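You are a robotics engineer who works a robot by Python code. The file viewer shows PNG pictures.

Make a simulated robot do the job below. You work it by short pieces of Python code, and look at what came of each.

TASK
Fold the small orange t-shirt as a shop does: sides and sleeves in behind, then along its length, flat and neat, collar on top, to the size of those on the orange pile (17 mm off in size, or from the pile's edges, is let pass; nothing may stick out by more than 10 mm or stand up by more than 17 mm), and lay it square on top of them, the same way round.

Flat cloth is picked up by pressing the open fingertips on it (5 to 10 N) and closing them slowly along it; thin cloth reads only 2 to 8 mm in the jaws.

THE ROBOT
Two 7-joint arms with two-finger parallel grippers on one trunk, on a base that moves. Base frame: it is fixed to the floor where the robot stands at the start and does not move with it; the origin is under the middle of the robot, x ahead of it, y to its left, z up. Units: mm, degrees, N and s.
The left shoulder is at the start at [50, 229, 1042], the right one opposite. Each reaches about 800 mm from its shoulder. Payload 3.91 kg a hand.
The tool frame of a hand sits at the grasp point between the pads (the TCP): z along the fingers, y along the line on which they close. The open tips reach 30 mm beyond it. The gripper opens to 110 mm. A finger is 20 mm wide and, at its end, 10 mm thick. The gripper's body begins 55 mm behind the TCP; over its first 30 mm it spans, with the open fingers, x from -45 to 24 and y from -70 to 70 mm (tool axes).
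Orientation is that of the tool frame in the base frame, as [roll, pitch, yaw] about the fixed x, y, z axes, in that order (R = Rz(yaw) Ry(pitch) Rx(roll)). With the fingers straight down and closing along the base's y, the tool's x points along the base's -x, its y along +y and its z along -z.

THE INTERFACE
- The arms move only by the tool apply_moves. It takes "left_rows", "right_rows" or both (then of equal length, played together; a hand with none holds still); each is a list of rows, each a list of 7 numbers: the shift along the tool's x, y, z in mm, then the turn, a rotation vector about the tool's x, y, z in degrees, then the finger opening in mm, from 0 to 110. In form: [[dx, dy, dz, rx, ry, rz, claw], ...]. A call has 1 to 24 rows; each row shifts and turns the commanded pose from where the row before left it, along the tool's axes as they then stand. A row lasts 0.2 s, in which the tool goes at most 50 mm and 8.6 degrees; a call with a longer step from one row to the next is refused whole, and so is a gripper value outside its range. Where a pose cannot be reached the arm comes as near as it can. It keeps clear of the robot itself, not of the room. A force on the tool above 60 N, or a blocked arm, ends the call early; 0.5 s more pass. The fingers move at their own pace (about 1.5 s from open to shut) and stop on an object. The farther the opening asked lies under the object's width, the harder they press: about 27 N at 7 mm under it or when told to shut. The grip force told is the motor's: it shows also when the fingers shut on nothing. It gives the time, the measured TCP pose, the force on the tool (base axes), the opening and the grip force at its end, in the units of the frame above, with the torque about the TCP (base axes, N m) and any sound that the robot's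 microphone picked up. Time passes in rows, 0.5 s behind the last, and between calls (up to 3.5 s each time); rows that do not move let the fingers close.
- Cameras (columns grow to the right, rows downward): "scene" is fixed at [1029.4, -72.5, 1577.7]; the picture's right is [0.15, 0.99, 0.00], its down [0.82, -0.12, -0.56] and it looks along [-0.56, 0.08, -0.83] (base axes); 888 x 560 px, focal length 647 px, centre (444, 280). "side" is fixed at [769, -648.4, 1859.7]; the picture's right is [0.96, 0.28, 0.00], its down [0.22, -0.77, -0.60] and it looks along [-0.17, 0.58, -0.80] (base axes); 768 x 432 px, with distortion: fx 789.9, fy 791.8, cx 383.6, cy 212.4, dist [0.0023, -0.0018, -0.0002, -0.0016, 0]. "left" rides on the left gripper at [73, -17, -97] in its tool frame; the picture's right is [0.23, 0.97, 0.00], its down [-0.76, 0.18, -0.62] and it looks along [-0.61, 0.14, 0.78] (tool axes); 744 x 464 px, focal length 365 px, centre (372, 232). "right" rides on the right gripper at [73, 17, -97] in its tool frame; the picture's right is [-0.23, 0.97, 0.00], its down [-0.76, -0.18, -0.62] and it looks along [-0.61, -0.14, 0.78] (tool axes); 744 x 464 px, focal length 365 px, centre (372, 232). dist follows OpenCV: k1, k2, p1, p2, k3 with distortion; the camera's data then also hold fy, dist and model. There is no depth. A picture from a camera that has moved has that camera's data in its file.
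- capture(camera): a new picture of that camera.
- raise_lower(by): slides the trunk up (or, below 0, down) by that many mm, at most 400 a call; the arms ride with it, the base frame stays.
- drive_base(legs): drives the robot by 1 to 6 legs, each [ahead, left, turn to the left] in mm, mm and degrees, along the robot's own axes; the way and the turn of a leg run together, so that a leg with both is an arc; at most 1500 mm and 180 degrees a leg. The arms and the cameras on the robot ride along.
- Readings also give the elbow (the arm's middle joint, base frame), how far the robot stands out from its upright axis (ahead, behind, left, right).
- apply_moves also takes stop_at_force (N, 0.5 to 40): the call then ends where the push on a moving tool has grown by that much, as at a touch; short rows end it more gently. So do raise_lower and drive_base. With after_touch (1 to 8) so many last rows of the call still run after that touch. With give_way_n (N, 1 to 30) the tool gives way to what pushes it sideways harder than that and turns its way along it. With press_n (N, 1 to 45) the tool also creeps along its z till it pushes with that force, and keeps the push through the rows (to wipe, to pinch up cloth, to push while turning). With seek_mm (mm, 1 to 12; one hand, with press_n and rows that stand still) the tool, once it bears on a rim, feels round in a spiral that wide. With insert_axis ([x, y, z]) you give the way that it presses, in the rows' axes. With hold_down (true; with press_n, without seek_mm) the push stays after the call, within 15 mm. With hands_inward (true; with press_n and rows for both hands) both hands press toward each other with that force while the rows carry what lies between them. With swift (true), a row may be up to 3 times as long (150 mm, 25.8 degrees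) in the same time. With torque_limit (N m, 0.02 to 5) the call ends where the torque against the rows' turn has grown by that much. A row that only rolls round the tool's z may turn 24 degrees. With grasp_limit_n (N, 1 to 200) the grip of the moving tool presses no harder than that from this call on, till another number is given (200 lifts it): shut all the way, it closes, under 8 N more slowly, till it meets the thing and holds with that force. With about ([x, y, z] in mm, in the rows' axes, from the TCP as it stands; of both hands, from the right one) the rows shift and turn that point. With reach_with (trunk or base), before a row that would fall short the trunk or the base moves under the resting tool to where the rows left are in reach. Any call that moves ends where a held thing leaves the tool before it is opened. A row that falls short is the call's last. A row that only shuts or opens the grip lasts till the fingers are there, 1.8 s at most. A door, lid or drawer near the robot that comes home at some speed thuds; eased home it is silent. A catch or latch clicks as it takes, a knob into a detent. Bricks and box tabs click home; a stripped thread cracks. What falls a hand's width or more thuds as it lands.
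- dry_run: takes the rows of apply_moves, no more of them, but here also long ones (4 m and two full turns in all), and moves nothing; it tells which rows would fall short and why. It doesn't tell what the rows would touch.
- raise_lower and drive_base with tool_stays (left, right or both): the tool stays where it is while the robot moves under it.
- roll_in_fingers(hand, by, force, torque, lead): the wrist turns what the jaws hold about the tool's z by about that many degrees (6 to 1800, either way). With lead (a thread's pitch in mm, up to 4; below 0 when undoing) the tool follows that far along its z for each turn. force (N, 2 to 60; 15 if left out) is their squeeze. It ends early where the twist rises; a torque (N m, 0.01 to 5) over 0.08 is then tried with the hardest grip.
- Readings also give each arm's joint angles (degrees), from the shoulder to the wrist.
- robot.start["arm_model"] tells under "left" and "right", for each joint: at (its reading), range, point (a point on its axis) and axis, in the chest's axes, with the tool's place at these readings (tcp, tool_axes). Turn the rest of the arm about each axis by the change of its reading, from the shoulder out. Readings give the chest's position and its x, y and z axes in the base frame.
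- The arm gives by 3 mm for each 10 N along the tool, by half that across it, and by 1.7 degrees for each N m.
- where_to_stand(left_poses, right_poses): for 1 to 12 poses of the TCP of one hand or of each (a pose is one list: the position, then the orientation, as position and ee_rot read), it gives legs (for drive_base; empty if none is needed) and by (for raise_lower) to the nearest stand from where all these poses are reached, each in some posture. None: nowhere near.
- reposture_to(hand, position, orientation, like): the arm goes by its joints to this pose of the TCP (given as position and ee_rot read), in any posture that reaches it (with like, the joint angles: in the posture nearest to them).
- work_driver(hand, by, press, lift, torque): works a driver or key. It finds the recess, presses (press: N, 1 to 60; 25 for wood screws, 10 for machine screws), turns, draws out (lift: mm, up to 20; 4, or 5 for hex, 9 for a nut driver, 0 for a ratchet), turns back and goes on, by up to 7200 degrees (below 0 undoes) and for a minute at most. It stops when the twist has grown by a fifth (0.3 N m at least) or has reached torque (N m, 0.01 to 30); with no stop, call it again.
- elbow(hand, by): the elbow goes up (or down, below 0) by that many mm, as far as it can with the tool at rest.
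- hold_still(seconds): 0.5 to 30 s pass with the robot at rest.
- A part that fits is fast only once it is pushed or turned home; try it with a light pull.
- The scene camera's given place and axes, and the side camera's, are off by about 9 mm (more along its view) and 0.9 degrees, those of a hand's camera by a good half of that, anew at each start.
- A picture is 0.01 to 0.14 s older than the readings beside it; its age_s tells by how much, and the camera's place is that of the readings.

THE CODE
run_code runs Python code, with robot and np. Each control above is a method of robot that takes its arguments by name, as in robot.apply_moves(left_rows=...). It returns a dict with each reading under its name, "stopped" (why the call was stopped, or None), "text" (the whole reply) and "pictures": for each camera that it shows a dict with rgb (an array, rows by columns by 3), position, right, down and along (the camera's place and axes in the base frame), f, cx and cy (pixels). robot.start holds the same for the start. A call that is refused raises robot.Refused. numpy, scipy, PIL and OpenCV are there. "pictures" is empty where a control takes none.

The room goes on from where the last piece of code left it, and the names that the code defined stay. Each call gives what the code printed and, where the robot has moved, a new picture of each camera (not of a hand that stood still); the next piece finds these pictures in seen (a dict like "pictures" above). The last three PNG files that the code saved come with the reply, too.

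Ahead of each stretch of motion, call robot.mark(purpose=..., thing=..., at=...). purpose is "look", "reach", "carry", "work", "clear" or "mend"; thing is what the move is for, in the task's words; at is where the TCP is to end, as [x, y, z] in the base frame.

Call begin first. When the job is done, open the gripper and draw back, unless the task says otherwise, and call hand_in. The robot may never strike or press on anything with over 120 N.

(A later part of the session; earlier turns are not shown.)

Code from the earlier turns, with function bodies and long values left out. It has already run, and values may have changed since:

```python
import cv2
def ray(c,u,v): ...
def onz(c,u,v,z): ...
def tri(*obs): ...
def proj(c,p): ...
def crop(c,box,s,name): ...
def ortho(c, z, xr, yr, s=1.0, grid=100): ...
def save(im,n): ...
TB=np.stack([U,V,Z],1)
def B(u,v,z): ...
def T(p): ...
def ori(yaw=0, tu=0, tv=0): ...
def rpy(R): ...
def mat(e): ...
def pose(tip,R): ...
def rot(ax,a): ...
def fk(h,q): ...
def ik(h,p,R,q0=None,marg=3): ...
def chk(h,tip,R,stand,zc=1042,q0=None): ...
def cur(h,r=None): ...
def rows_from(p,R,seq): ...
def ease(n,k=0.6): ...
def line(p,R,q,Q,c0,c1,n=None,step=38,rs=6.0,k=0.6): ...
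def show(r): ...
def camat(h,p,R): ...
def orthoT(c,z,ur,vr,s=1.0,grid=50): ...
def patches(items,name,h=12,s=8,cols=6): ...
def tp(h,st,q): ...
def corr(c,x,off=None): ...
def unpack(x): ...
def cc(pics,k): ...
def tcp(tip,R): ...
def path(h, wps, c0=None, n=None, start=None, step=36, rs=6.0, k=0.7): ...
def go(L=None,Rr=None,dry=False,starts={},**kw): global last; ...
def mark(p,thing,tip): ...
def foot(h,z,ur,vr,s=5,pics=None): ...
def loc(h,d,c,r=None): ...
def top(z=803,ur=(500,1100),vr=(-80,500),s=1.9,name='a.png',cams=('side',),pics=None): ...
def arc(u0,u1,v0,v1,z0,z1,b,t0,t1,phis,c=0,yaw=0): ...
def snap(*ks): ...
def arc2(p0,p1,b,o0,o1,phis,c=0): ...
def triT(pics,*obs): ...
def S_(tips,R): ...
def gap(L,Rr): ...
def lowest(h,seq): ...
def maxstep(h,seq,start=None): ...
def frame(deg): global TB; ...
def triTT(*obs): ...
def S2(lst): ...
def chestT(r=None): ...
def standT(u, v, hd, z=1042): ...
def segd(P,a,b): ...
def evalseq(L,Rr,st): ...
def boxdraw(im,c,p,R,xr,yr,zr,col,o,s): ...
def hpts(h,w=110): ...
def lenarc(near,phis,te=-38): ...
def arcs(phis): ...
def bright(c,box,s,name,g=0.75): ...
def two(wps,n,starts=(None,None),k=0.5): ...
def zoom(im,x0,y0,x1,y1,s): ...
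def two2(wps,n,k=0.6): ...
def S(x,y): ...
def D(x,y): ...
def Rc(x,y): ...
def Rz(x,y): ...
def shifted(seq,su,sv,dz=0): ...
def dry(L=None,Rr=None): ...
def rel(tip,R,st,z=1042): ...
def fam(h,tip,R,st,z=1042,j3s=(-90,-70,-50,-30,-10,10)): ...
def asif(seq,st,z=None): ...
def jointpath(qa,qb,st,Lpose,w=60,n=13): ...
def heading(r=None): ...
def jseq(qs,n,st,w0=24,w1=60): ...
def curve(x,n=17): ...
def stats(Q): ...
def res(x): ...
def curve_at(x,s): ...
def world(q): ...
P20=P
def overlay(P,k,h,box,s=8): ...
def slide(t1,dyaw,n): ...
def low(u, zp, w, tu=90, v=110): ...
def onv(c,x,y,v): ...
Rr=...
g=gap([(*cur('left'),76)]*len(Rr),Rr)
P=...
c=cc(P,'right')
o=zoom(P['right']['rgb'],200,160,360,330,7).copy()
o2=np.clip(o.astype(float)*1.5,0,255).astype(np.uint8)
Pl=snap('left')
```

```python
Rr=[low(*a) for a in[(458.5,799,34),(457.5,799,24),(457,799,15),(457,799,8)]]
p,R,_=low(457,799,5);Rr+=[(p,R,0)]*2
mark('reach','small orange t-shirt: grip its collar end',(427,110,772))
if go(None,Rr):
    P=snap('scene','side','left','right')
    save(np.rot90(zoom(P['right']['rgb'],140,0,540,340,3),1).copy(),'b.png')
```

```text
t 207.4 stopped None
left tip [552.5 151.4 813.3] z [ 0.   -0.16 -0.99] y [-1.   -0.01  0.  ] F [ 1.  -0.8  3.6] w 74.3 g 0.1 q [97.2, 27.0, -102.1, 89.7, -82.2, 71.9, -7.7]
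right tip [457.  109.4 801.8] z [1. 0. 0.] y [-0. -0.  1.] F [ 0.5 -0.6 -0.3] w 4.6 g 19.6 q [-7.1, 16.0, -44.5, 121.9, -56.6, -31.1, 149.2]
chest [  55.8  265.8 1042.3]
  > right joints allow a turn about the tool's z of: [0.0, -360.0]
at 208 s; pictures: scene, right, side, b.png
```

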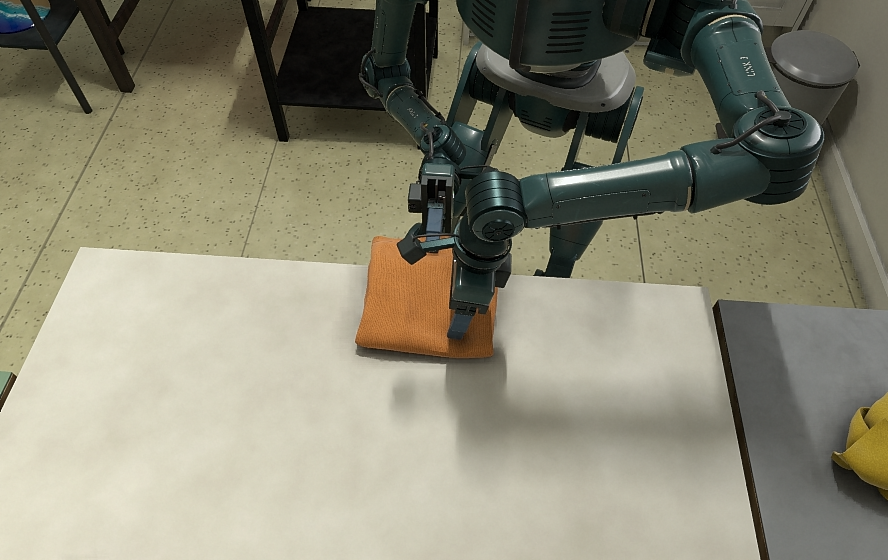

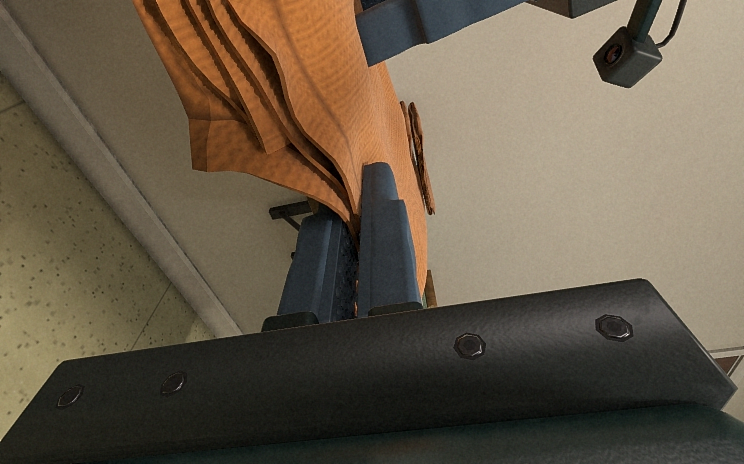

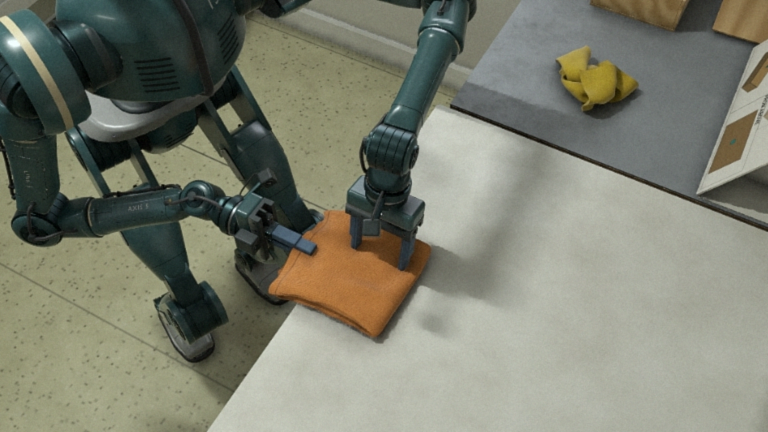

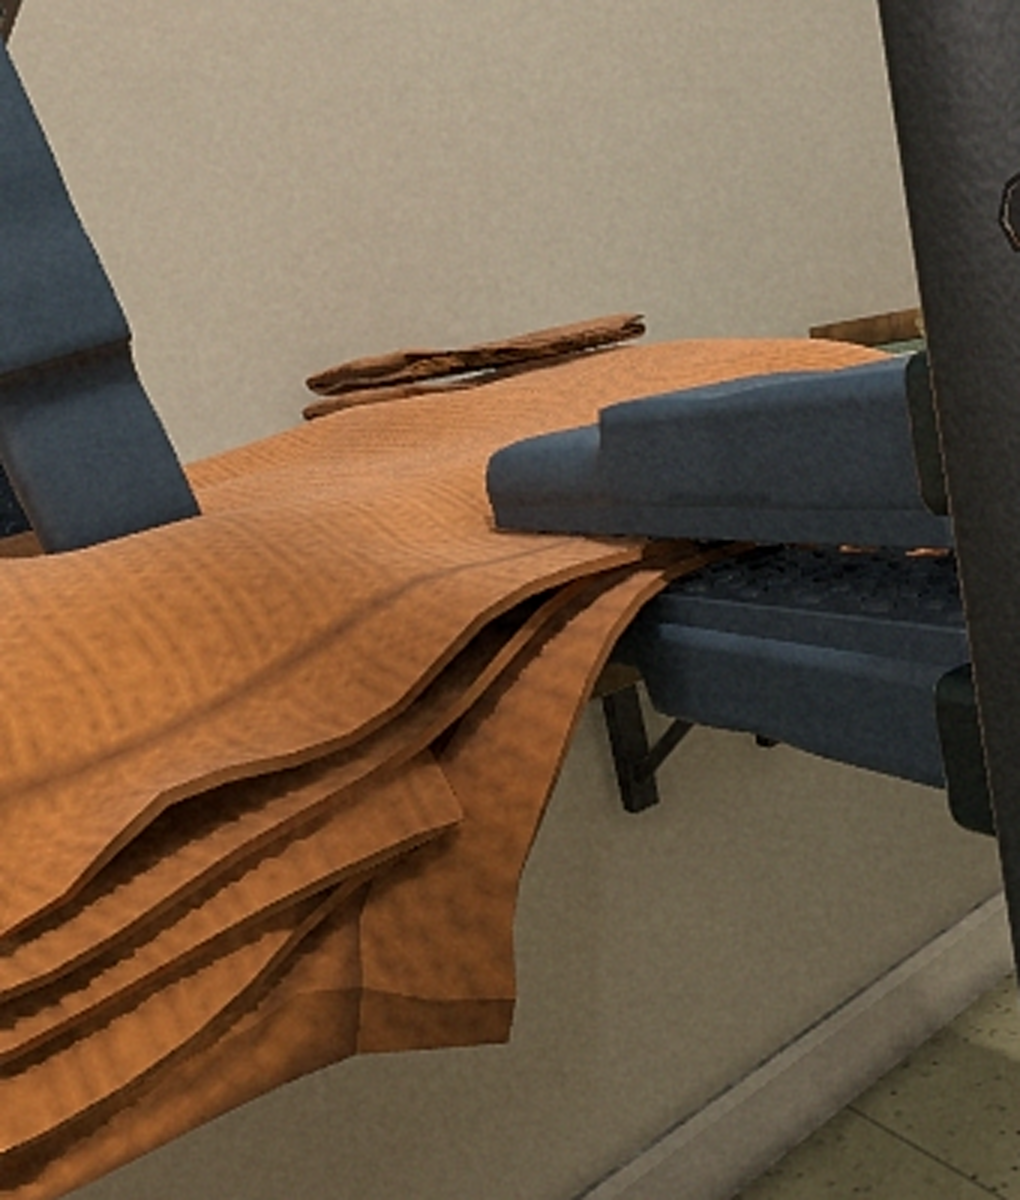

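```python
L=path('left',[((552,160,850),ori(88,0,-9),76),((520,260,905),ori(55,0,-5),60),((455,340,915),ori(20,0,0),50)],n=14,k=0.5,c0=76)
pr,Rq=cur('right')
Rp=path('right',[((464,110,832),ori(-90,78,0),0),((490,110,880),ori(-90,58,0),0),((512,110,925),ori(-90,42,0),0)],n=11,c0=0,k=0.5)
Rr=[(pr,Rq,0)]*6+Rp;L=L+[L[-1]]*(len(Rr)-len(L))
print(maxstep('left',L),maxstep('right',Rr),gap(L,Rr))
mark('carry','small orange t-shirt: lift it by the collar end',(492,110,917))
if gap(L,Rr).min()>25 and go(L,Rr):
    P=snap('scene','side','left','right')
    save(np.hstack([zoom(P['side']['rgb'],250,130,470,350,4),zoom(P['scene']['rgb'],320,150,540,370,4)]),'b.png')
```

```text
(np.float64(25.3), np.float64(6.8)) (np.float64(18.6), np.float64(5.6)) [ 59.  72.  87. 106. 129. 152. 164. 161. 157. 142. 117.  88.  69.  67.  61.  59.  58.]
t 211.4 stopped None
left tip [454.9 339.6 914.9] z [-0.    0.01 -1.  ] y [-0.34  0.94  0.01] F [ 0.2 -0.2  0.1] w 50.1 g 0.1 q [110.0, 57.4, -93.2, 125.9, -73.1, 95.1, -70.6]
right tip [512.5 110.5 924.9] z [ 0.67 -0.   -0.74] y [0.74 0.   0.67] F [ 0.   0.  -0.5] w 4.1 g 18.3 q [48.7, -1.0, -39.5, 116.5, 16.5, -114.2, 121.9]
chest [  56.   265.9 1042.5]
  > left joints allow a turn about the tool's z of: [100.0, -250.0]
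  > right joints allow a turn about the tool's z of: [50.0, -360.0]
at 212 s; pictures: scene, right, left, side, b.png
```

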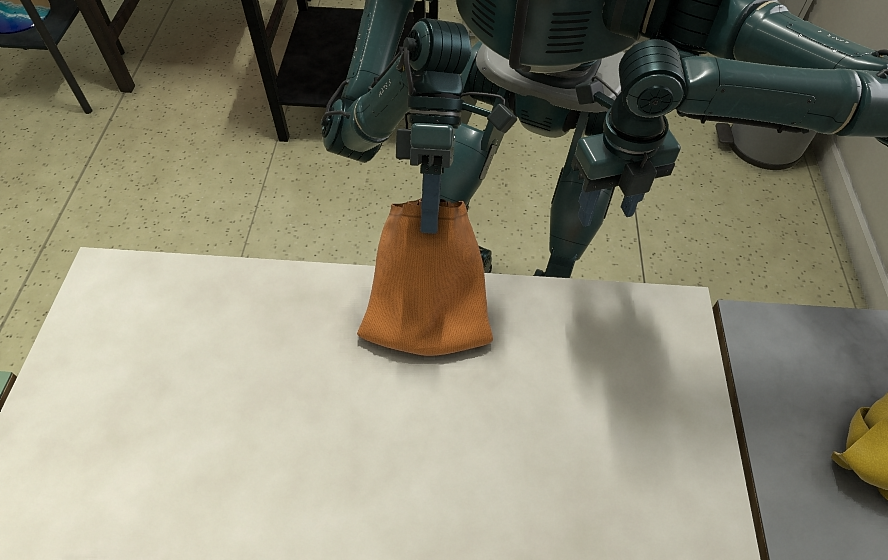

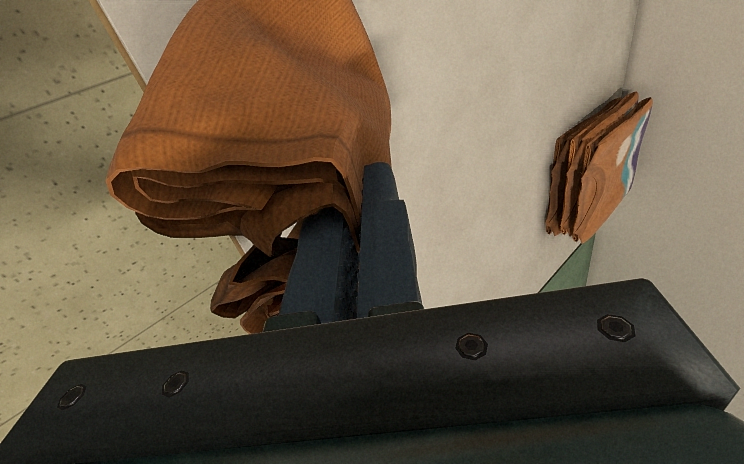

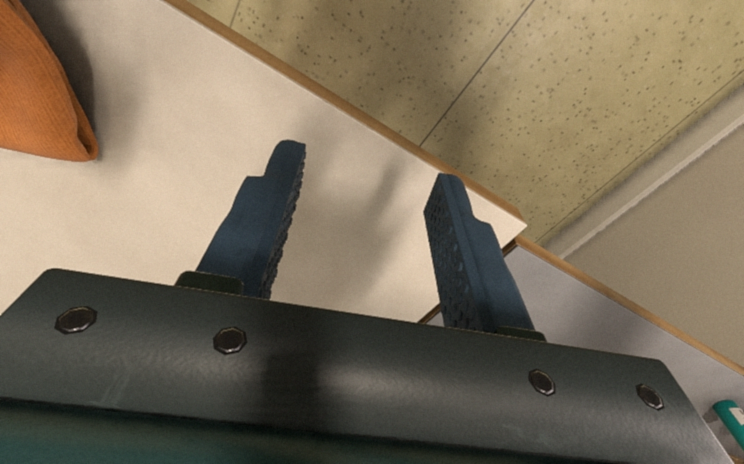

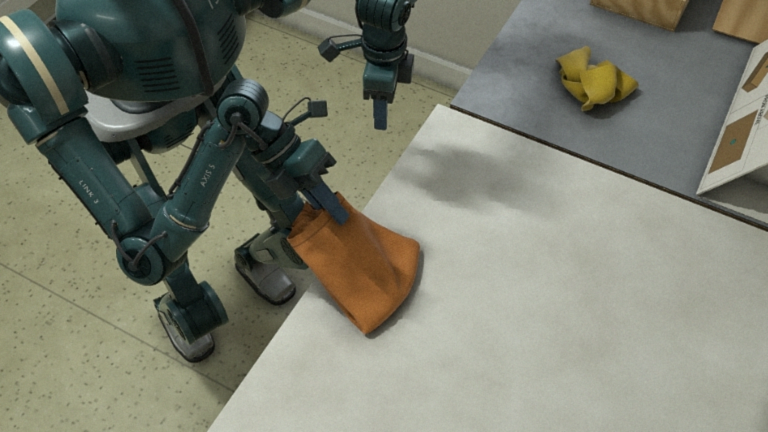

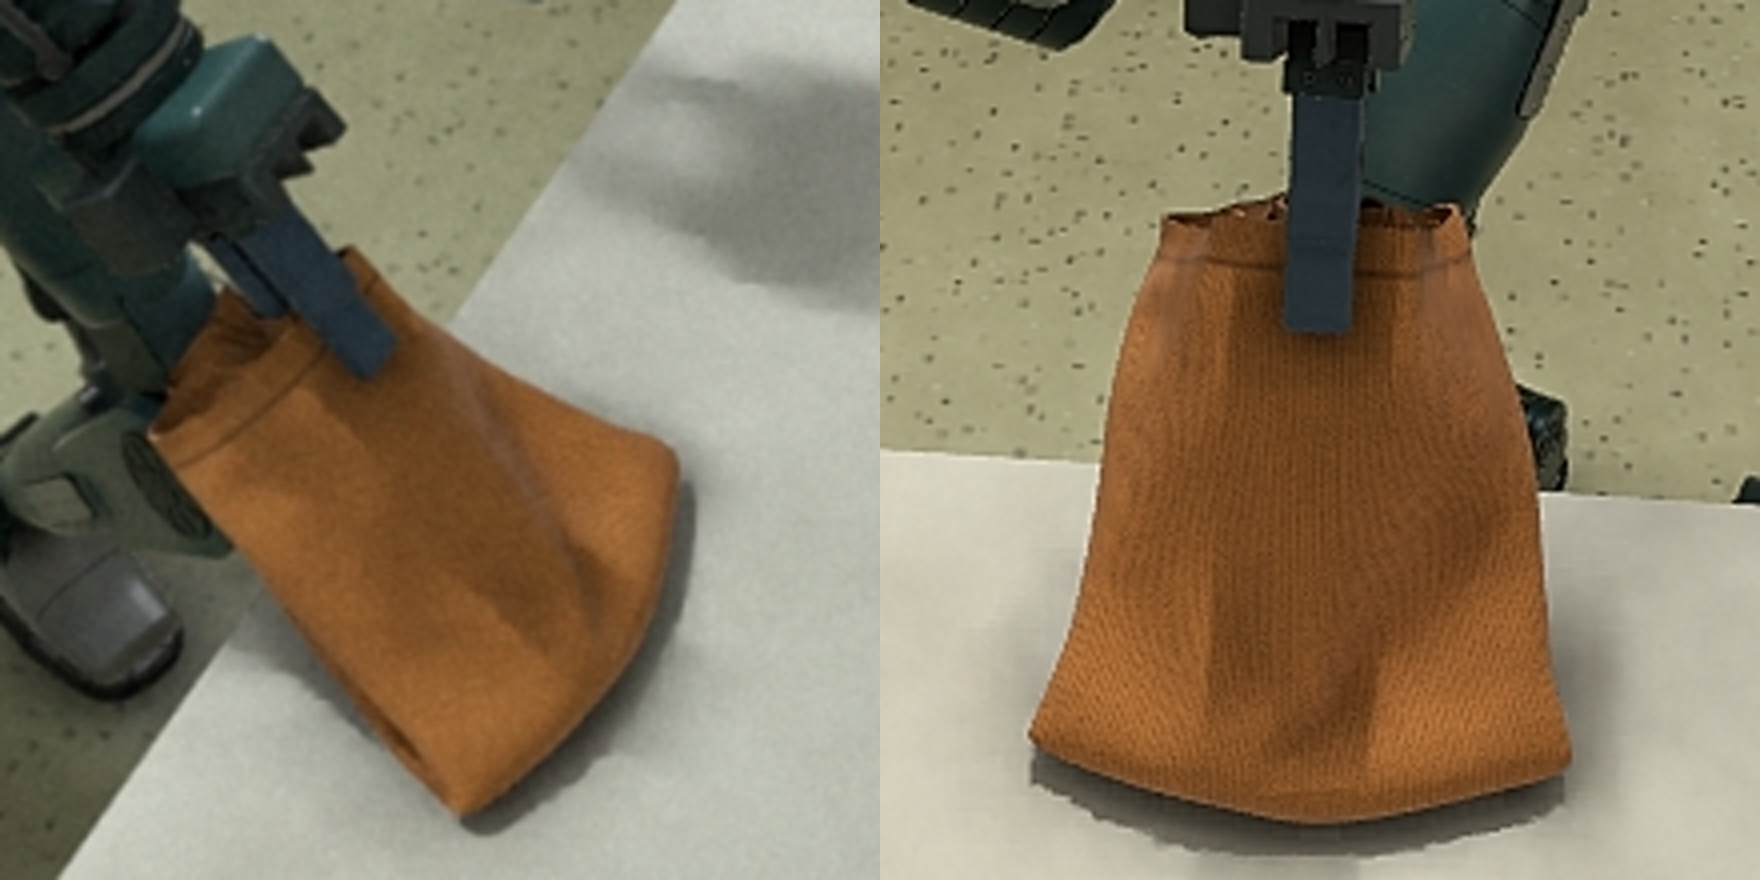

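```python
Rr=path('right',[((535,110,972),ori(-90,20,0),0),((540,110,1018),ori(-90,0,0),0)],n=9,c0=0,k=0.5)
print(maxstep('right',Rr),dry(None,Rr))
roll=S2([(540,110,1018,0,y,0,0) for y in(-45,0,45,90)])
print(dry(None,Rr+roll))
```

```text
(np.float64(15.8), np.float64(6.0)) every row is in reach
every row is in reach
at 212 s; pictures: scene, side
```

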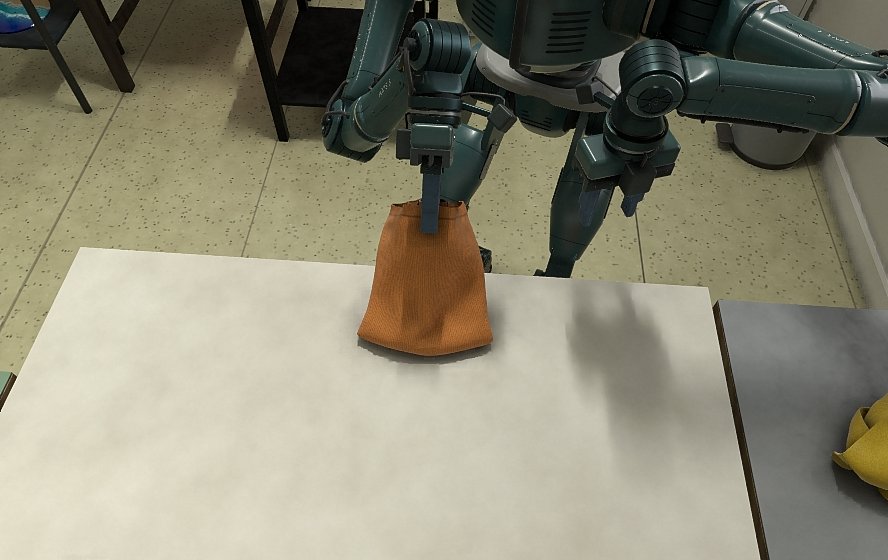

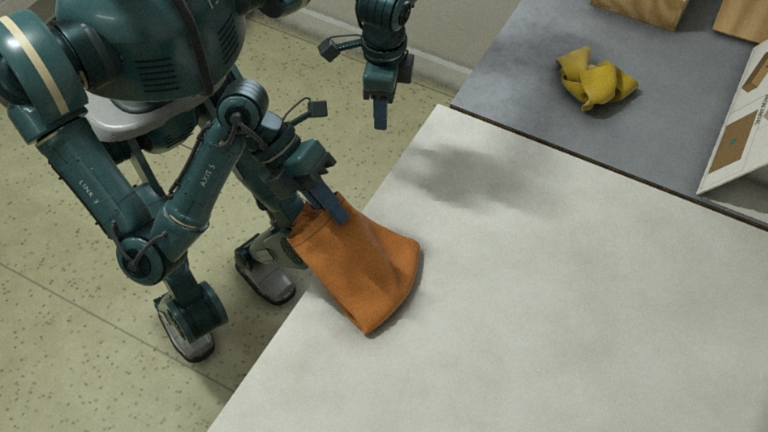

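```python
mark('carry','small orange t-shirt: lift it by the collar end',(540,110,1018))
if go(None,Rr):
    P=snap('scene','side','left','right')
    save(np.hstack([zoom(P['side']['rgb'],250,100,470,320,4),zoom(P['scene']['rgb'],320,130,540,350,4)]),'b.png')
```

```text
t 214.3 stopped None
left tip [454.7 339.4 915. ] z [-0.  0. -1.] y [-0.34  0.94  0.01] F [ 0.3 -0.3  0.3] w 50.1 g 0.0 q [110.2, 57.4, -93.1, 125.8, -72.9, 95.2, -70.6]
right tip [ 539.7  109.3 1018.4] z [ 0.01  0.   -1.  ] y [ 1.   -0.    0.01] F [ 0.2 -0.4 -0.9] w 4.1 g 17.5 q [101.5, -1.8, -66.5, 56.0, 86.6, -115.1, 129.0]
chest [  55.9  265.8 1041. ]
  > right joints allow a turn about the tool's z of: [40.0, -300.0]
at 215 s; pictures: scene, right, side, b.png
```

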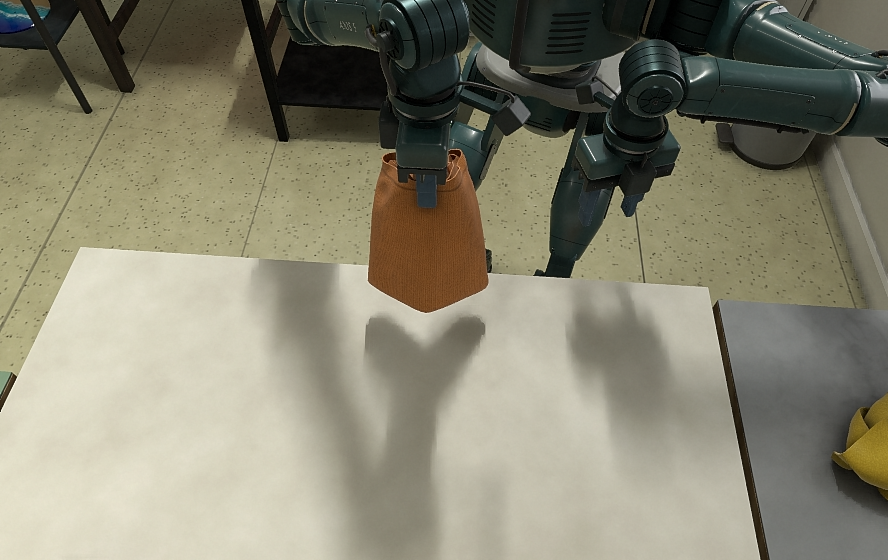

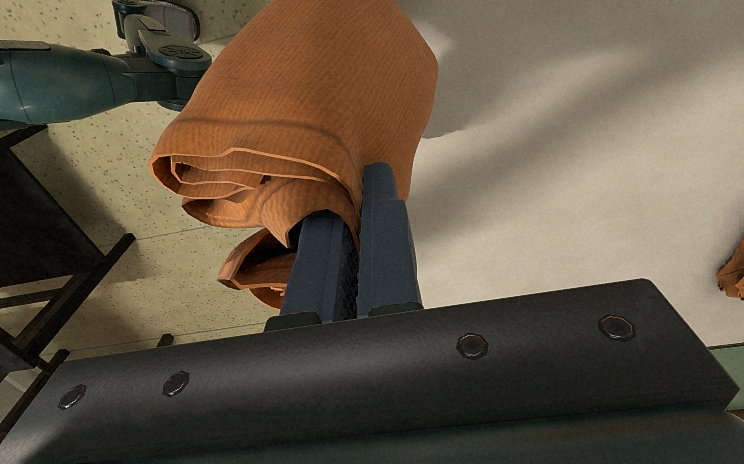

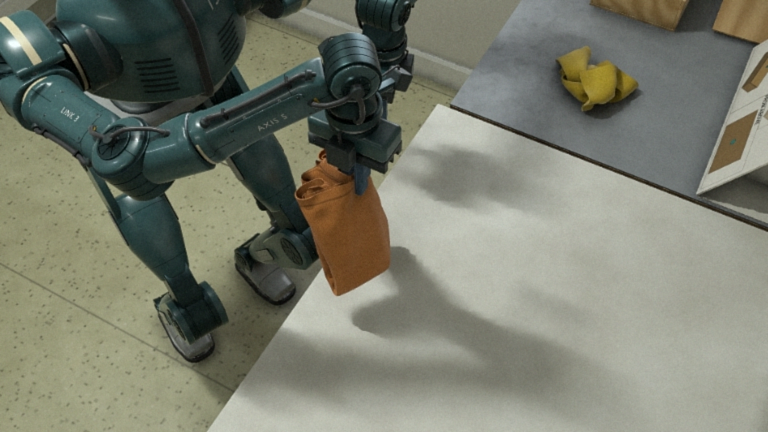

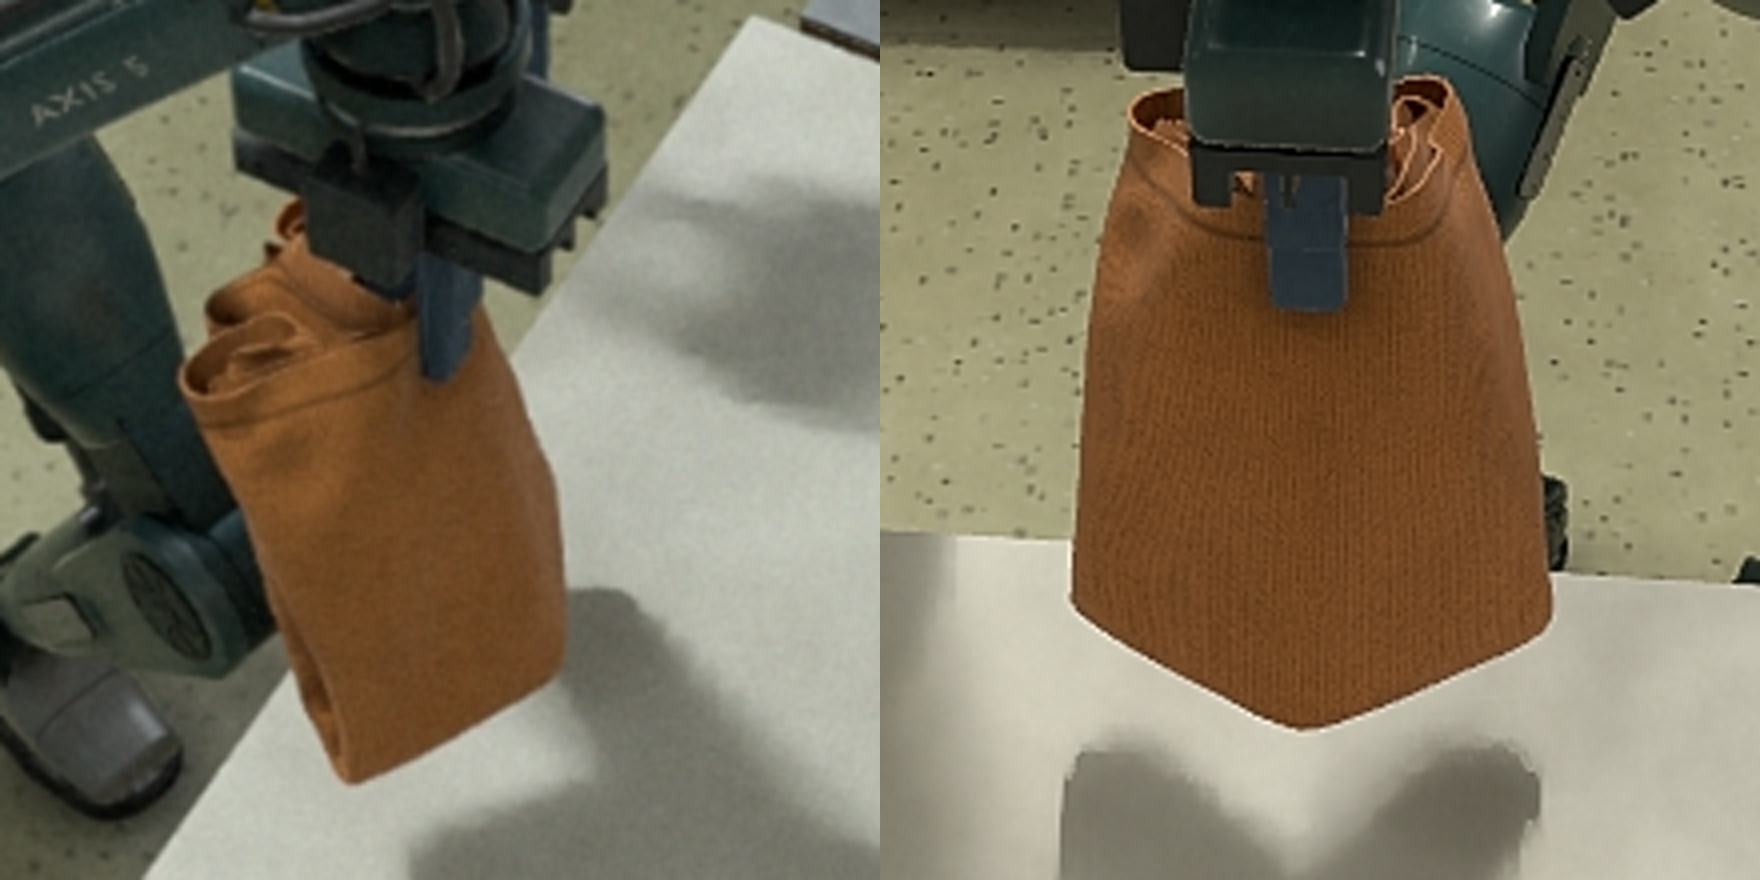

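```python
e=np.diff(np.r_[0,ease(16,0.8)])*-180
rows=[[0,0,0,0,0,float(a),0] for a in e];print(e.round(0),robot.dry_run(right_rows=rows)['text'])
mark('carry','small orange t-shirt: turn it face outward',(540,110,1018))
last=robot.apply_moves(right_rows=rows);show(last)
P=snap('scene','side','left','right')
save(np.hstack([zoom(P['side']['rgb'],270,100,490,320,4),zoom(P['scene']['rgb'],320,130,540,350,4)]),'b.png')
```

```text
[ -4.  -6.  -9. -11. -13. -15. -16. -16. -16. -16. -15. -13. -11.  -9.  -6.  -4.] every row is in reach
t 218.7 stopped None
left tip [454.9 339.5 915.3] z [-0.    0.01 -1.  ] y [-0.34  0.94  0.01] F [ 0.  -0.2  0.2] w 50.1 g 0.1 q [110.1, 57.4, -93.2, 125.8, -73.1, 95.1, -70.6]
right tip [ 539.8  109.3 1017.8] z [-0.  0. -1.] y [-1.    0.01  0.  ] F [ 0.2 -0.1 -0.6] w 3.9 g 17.4 q [109.0, 0.1, -82.1, 55.4, 101.8, -107.0, -51.8]
chest [  55.7  265.8 1042.4]
  > right joints allow a turn about the tool's z of: [230.0, -120.0]
at 220 s; pictures: scene, right, side, b.png
```

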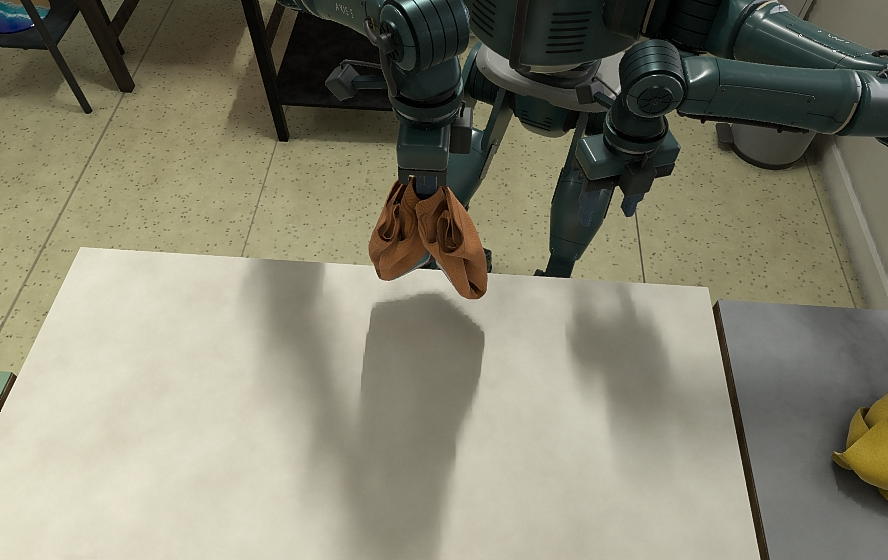

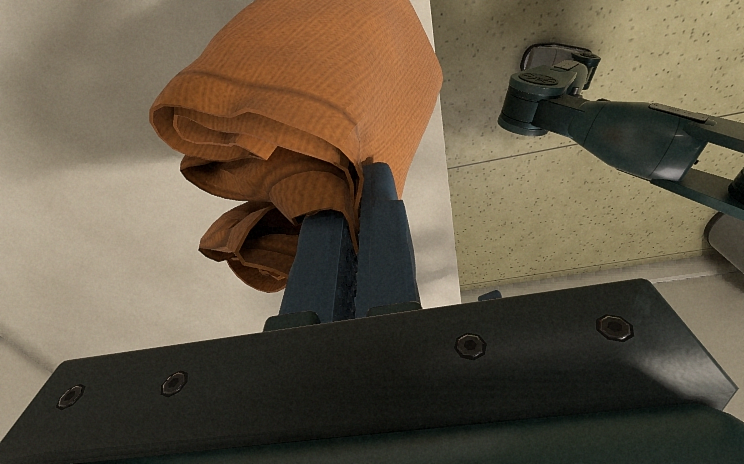

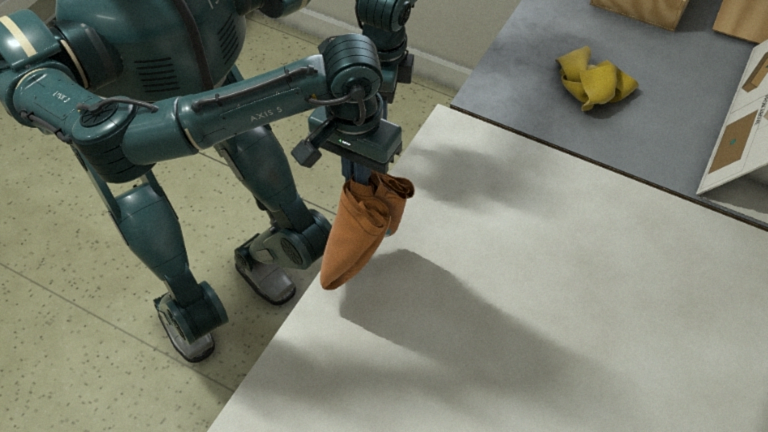

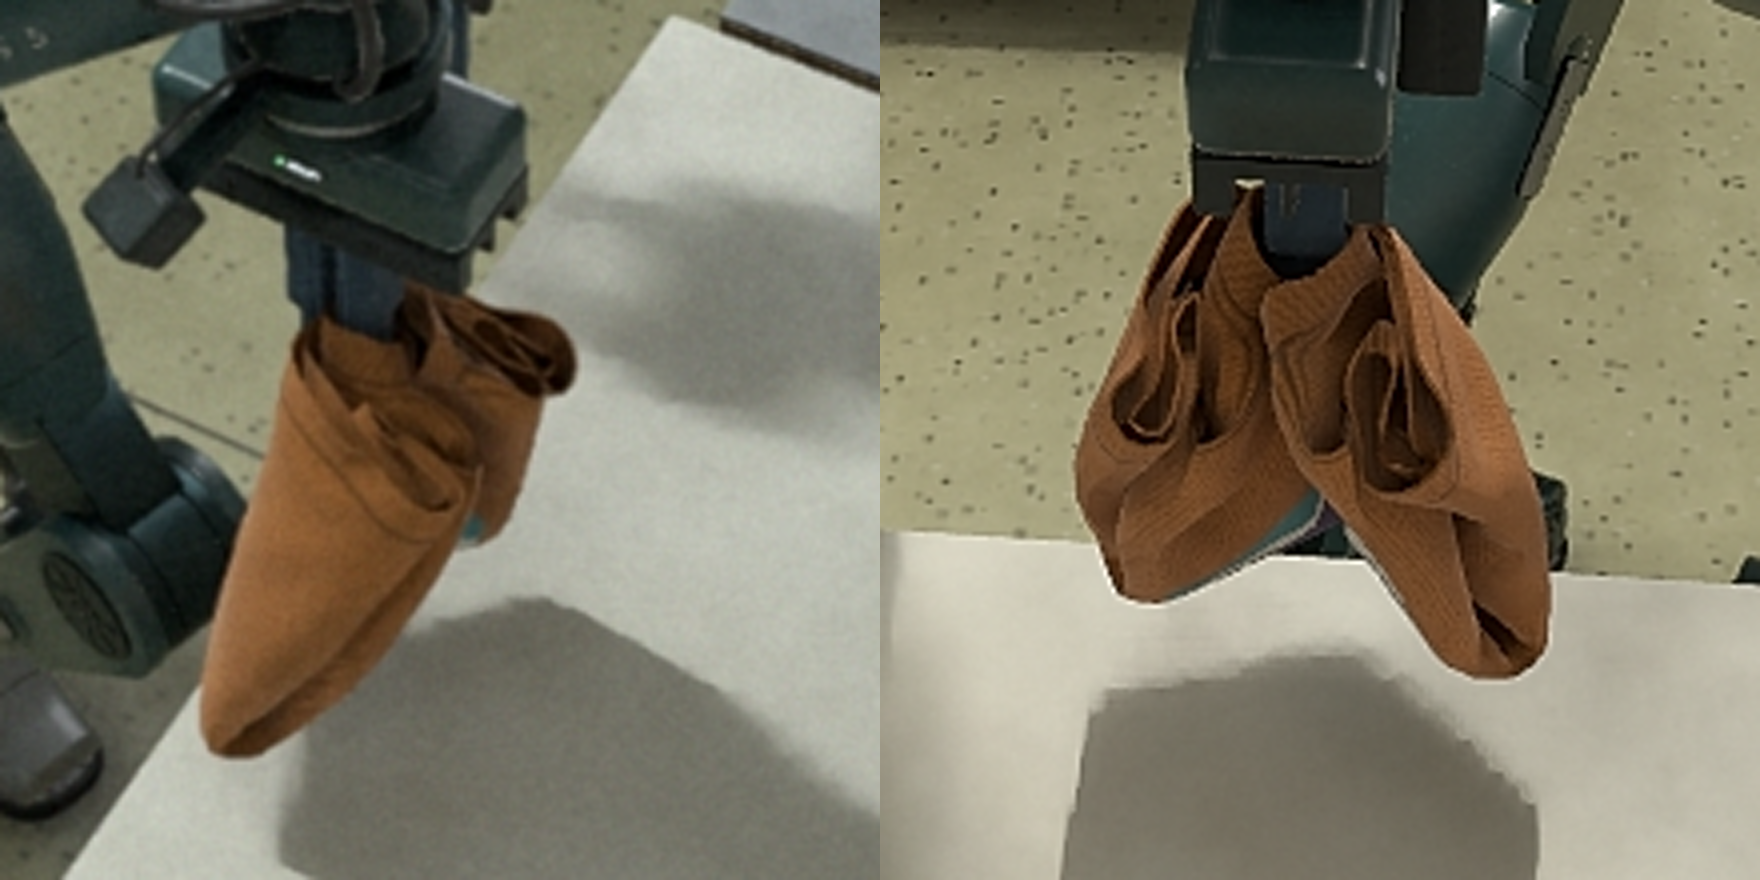

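```python
P23=P
a=zoom(P20['scene']['rgb'],430,0,680,220,4);b=zoom(P20['side']['rgb'],30,0,280,220,4)
save(np.hstack([a,b]),'a.png')
print(robot.start['text'][-900:])
```

```text
time_s: 0.0
left_position: [410.6, 166.3, 1035.7]
left_ee_rot: [179.9, -0.2, -179.7]
left_wrist_force: [0.0, 0.0, 0.0]
left_moment: [0.0, 0.0, 0.0]
left_gripper_width: 109.9
left_grasp_force: 0.1
left_joint angles: [124.4, 41.2, -99.5, 103.2, -61.8, 97.5, -118.1]
left_elbow: [254.9, 419.0, 1178.1]
right_position: [335.4, -116.1, 1076.8]
right_ee_rot: [179.9, 0.0, 179.4]
right_wrist_force: [0.0, 0.0, 0.0]
right_moment: [0.0, 0.0, 0.0]
right_gripper_width: 109.9
right_grasp_force: 0.1
right_joint angles: [132.4, 36.7, -94.9, 110.6, -51.0, 97.2, -104.5]
right_elbow: [243.9, -398.1, 1216.0]
trunk travel left (down, up): [-262.0, 241.0]
robot x, y, heading: [0.8, -0.6, 0.0]
stands out: [460.0, 300.0, 480.0, 460.0]
chest position: [0.1, -0.1, 1041.8]
chest axes: [[1.0, 0.0, 0.0], [0.0, 1.0, 0.0], [0.0, 0.0, 1.0]]
at 220 s; pictures: a.png
```

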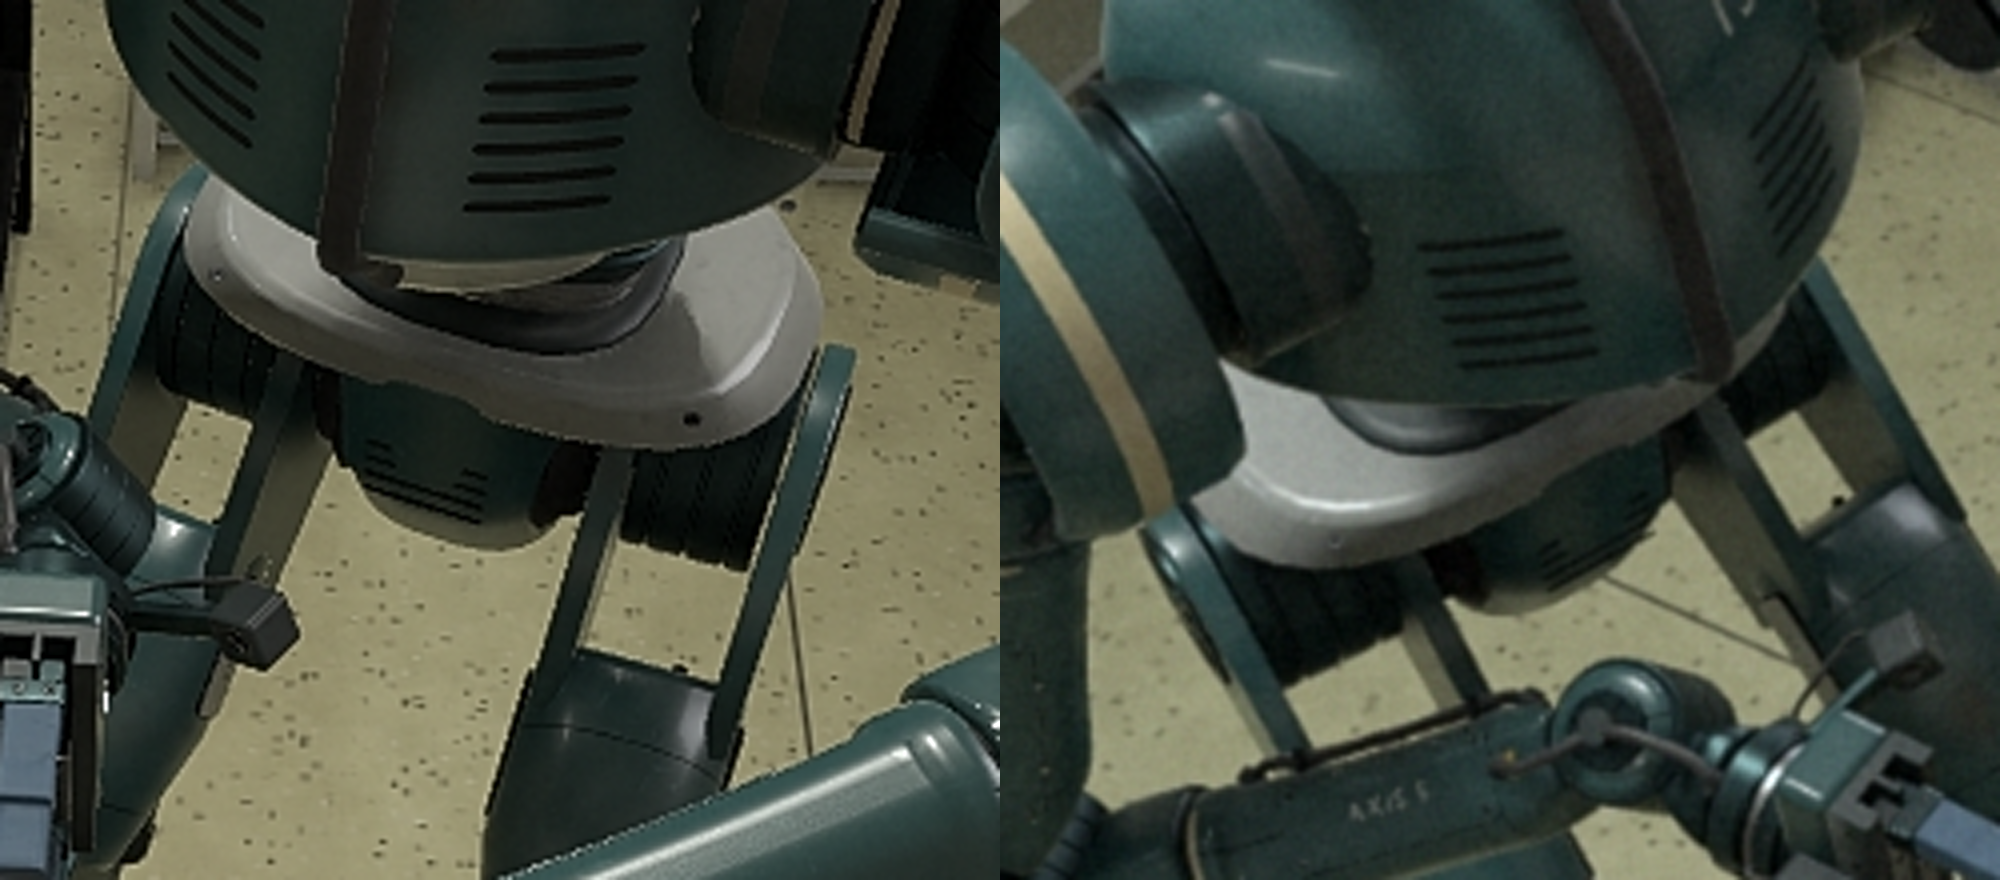

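```python
def S(x,y): return ('scene',430+(x+.5)/4-.5,(y+.5)/4-.5)
def D(x,y): return ('side',30+(x-1000+.5)/4-.5,(y+.5)/4-.5)
cS,AS=standT(55.8,265.9,heading())
for n,o in dict(strip_end=(S(340,270),D(1715,375)),screwR=(S(217,274),D(1337,543)),ventR_low=(S(250,147),D(1598,352)),ventL_low=(S(465,208),D(1780,255)),notch=(S(395,383),D(1530,505)),pelvis=(S(420,505),D(1600,565)),kneeL=(S(680,670),D(1838,500))).items():
    p,e=triT(P20,*o);q=AS.T@(B(*p)-cS);print(n,q[:2].round(0),round(p[2]),e)
for su in(300,320,340,360):
  for tu in(65,85):
    a=S2([(1118,-183+68,1035,0,-90,tu,0)])[0];b=S2([(1118,-183-68,1035,0,90,tu,0)])[0]
    c_,A_=standT(su,-183,0);w=A_.T@(b[0]-135*b[1][:,2]-c_)
    print(su,tu,round(np.linalg.norm(w-[50,-229,0])))
```

```text
strip_end [154.   1.] 943 [0.9, 0.9]
screwR [ -38. -117.] 766 [0.4, 0.4]
ventR_low [147. -41.] 978 [0.6, 0.6]
ventL_low [148.  43.] 980 [0.5, 0.5]
notch [-40. -23.] 730 [2.6, 2.6]
pelvis [-38.   1.] 666 [0.4, 0.4]
kneeL [-58. 147.] 596 [1.0, 1.0]
300 65 642
300 85 625
320 65 623
320 85 605
340 65 604
340 85 586
360 65 585
360 85 567
at 220 s; pictures: none, as the robot has not moved
```

```python
mark('carry','small orange t-shirt: to lay it face up at the table edge',(558,123,1018))
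last=robot.drive_base(legs=[[24,-165,20.5]]);show(last);print(heading())
Rr=path('right',[((640,108,1018),ori(90,15,0),0),((722,100,1003),ori(90,30,0),0)],n=10,c0=0,k=0.8)
print(maxstep('right',Rr))
rest=S2([(660,100,945,0,90,38,0),(600,100,905,0,90,50,0),(540,100,860,0,90,62,0),(500,100,830,0,90,66,0),(474,100,806,0,90,66,0)])
print(dry(None,Rr+rest))
mark('carry','small orange t-shirt: lay it face up on the table',(722,100,1003))
if go(None,Rr):
    P=snap('scene','side','left','right')
```

```text
t 222.2 stopped None
left tip [398.8 310.1 915.3] z [-0.  0. -1.] y [-0.65  0.76  0.01] F [ 0.2 -0.3  0.2] w 50.1 g 0.0 q [110.0, 57.4, -93.2, 125.8, -73.1, 95.1, -70.6]
right tip [ 558.8  124.3 1017.5] z [-0. -0. -1.] y [-0.94 -0.35  0.  ] F [ 0.2  0.  -1. ] w 3.9 g 16.6 q [109.0, 0.1, -82.0, 55.4, 101.8, -107.0, -52.1]
chest [  50.5  102.5 1042.4]
-0.17872789878982562
(np.float64(23.6), np.float64(5.8))
every row is in reach
t 225.2 stopped None
left tip [398.8 309.7 915.3] z [-0.  0. -1.] y [-0.65  0.76  0.01] F [ 0.1 -0.2  0. ] w 50.1 g 0.1 q [110.0, 57.4, -93.2, 125.8, -73.1, 95.1, -70.6]
right tip [ 721.5   99.8 1002.8] z [ 0.5   0.   -0.87] y [-0.87  0.   -0.5 ] F [ 0.   0.  -0.6] w 3.9 g 17.1 q [106.4, -1.2, -89.8, 44.7, 80.2, -80.4, -43.5]
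chest [  50.6  102.  1042.4]
  > right joints allow a turn about the tool's z of: [220.0, -120.0]
at 226 s; pictures: scene, right, left, side
```

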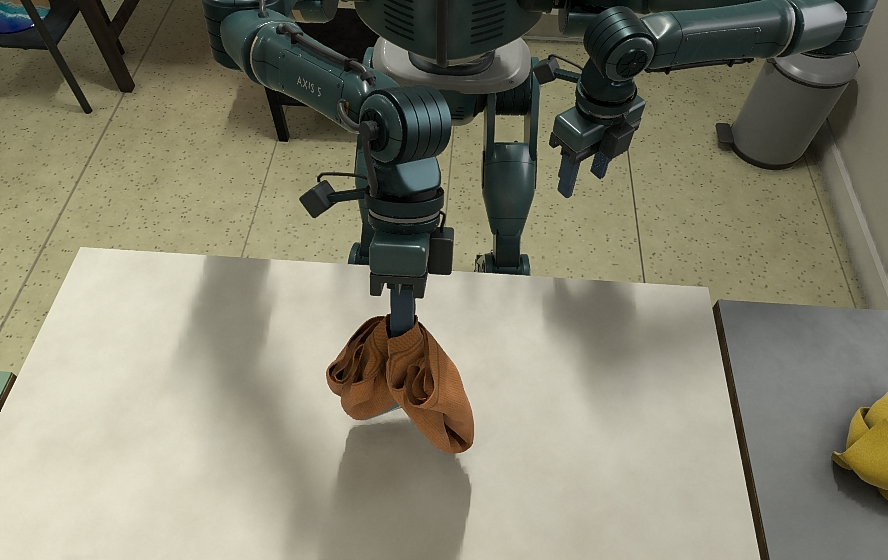

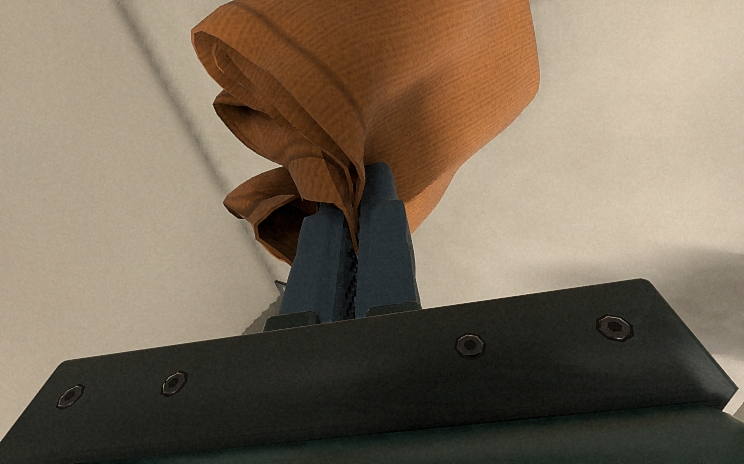

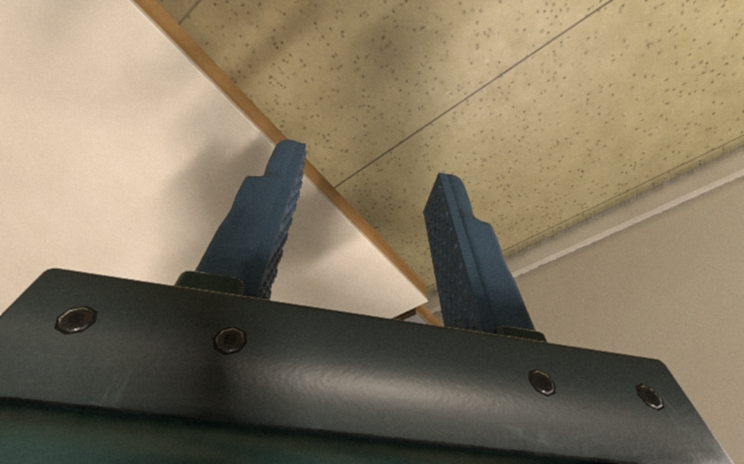

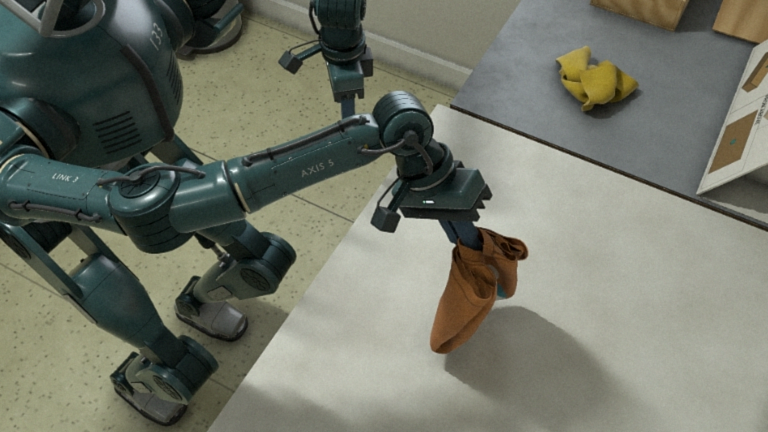

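```python
P24=P
print(triT(P,('scene',360,419),('side',438,351)),triT(P,('scene',458,452),('side',507,297)))
print('shoulders',triT(P,('scene',335,390),('side',490,297)),triT(P,('scene',425,410),('side',527,255)))
save(np.hstack([zoom(P['side']['rgb'],400,200,560,380,5),zoom(P['scene']['rgb'],310,290,490,470,5)]),'b.png')
```

```text
(array([715.8,  42.9, 810. ]), [5.8, 5.8]) (array([764.3, 164.1, 836. ]), [1.3, 1.3])
shoulders (array([ 771. ,   45.1, 1011.3]), [2.6, 2.6]) (array([ 784.5,  129.8, 1006.8]), [0.5, 0.5])
at 226 s; pictures: b.png
```

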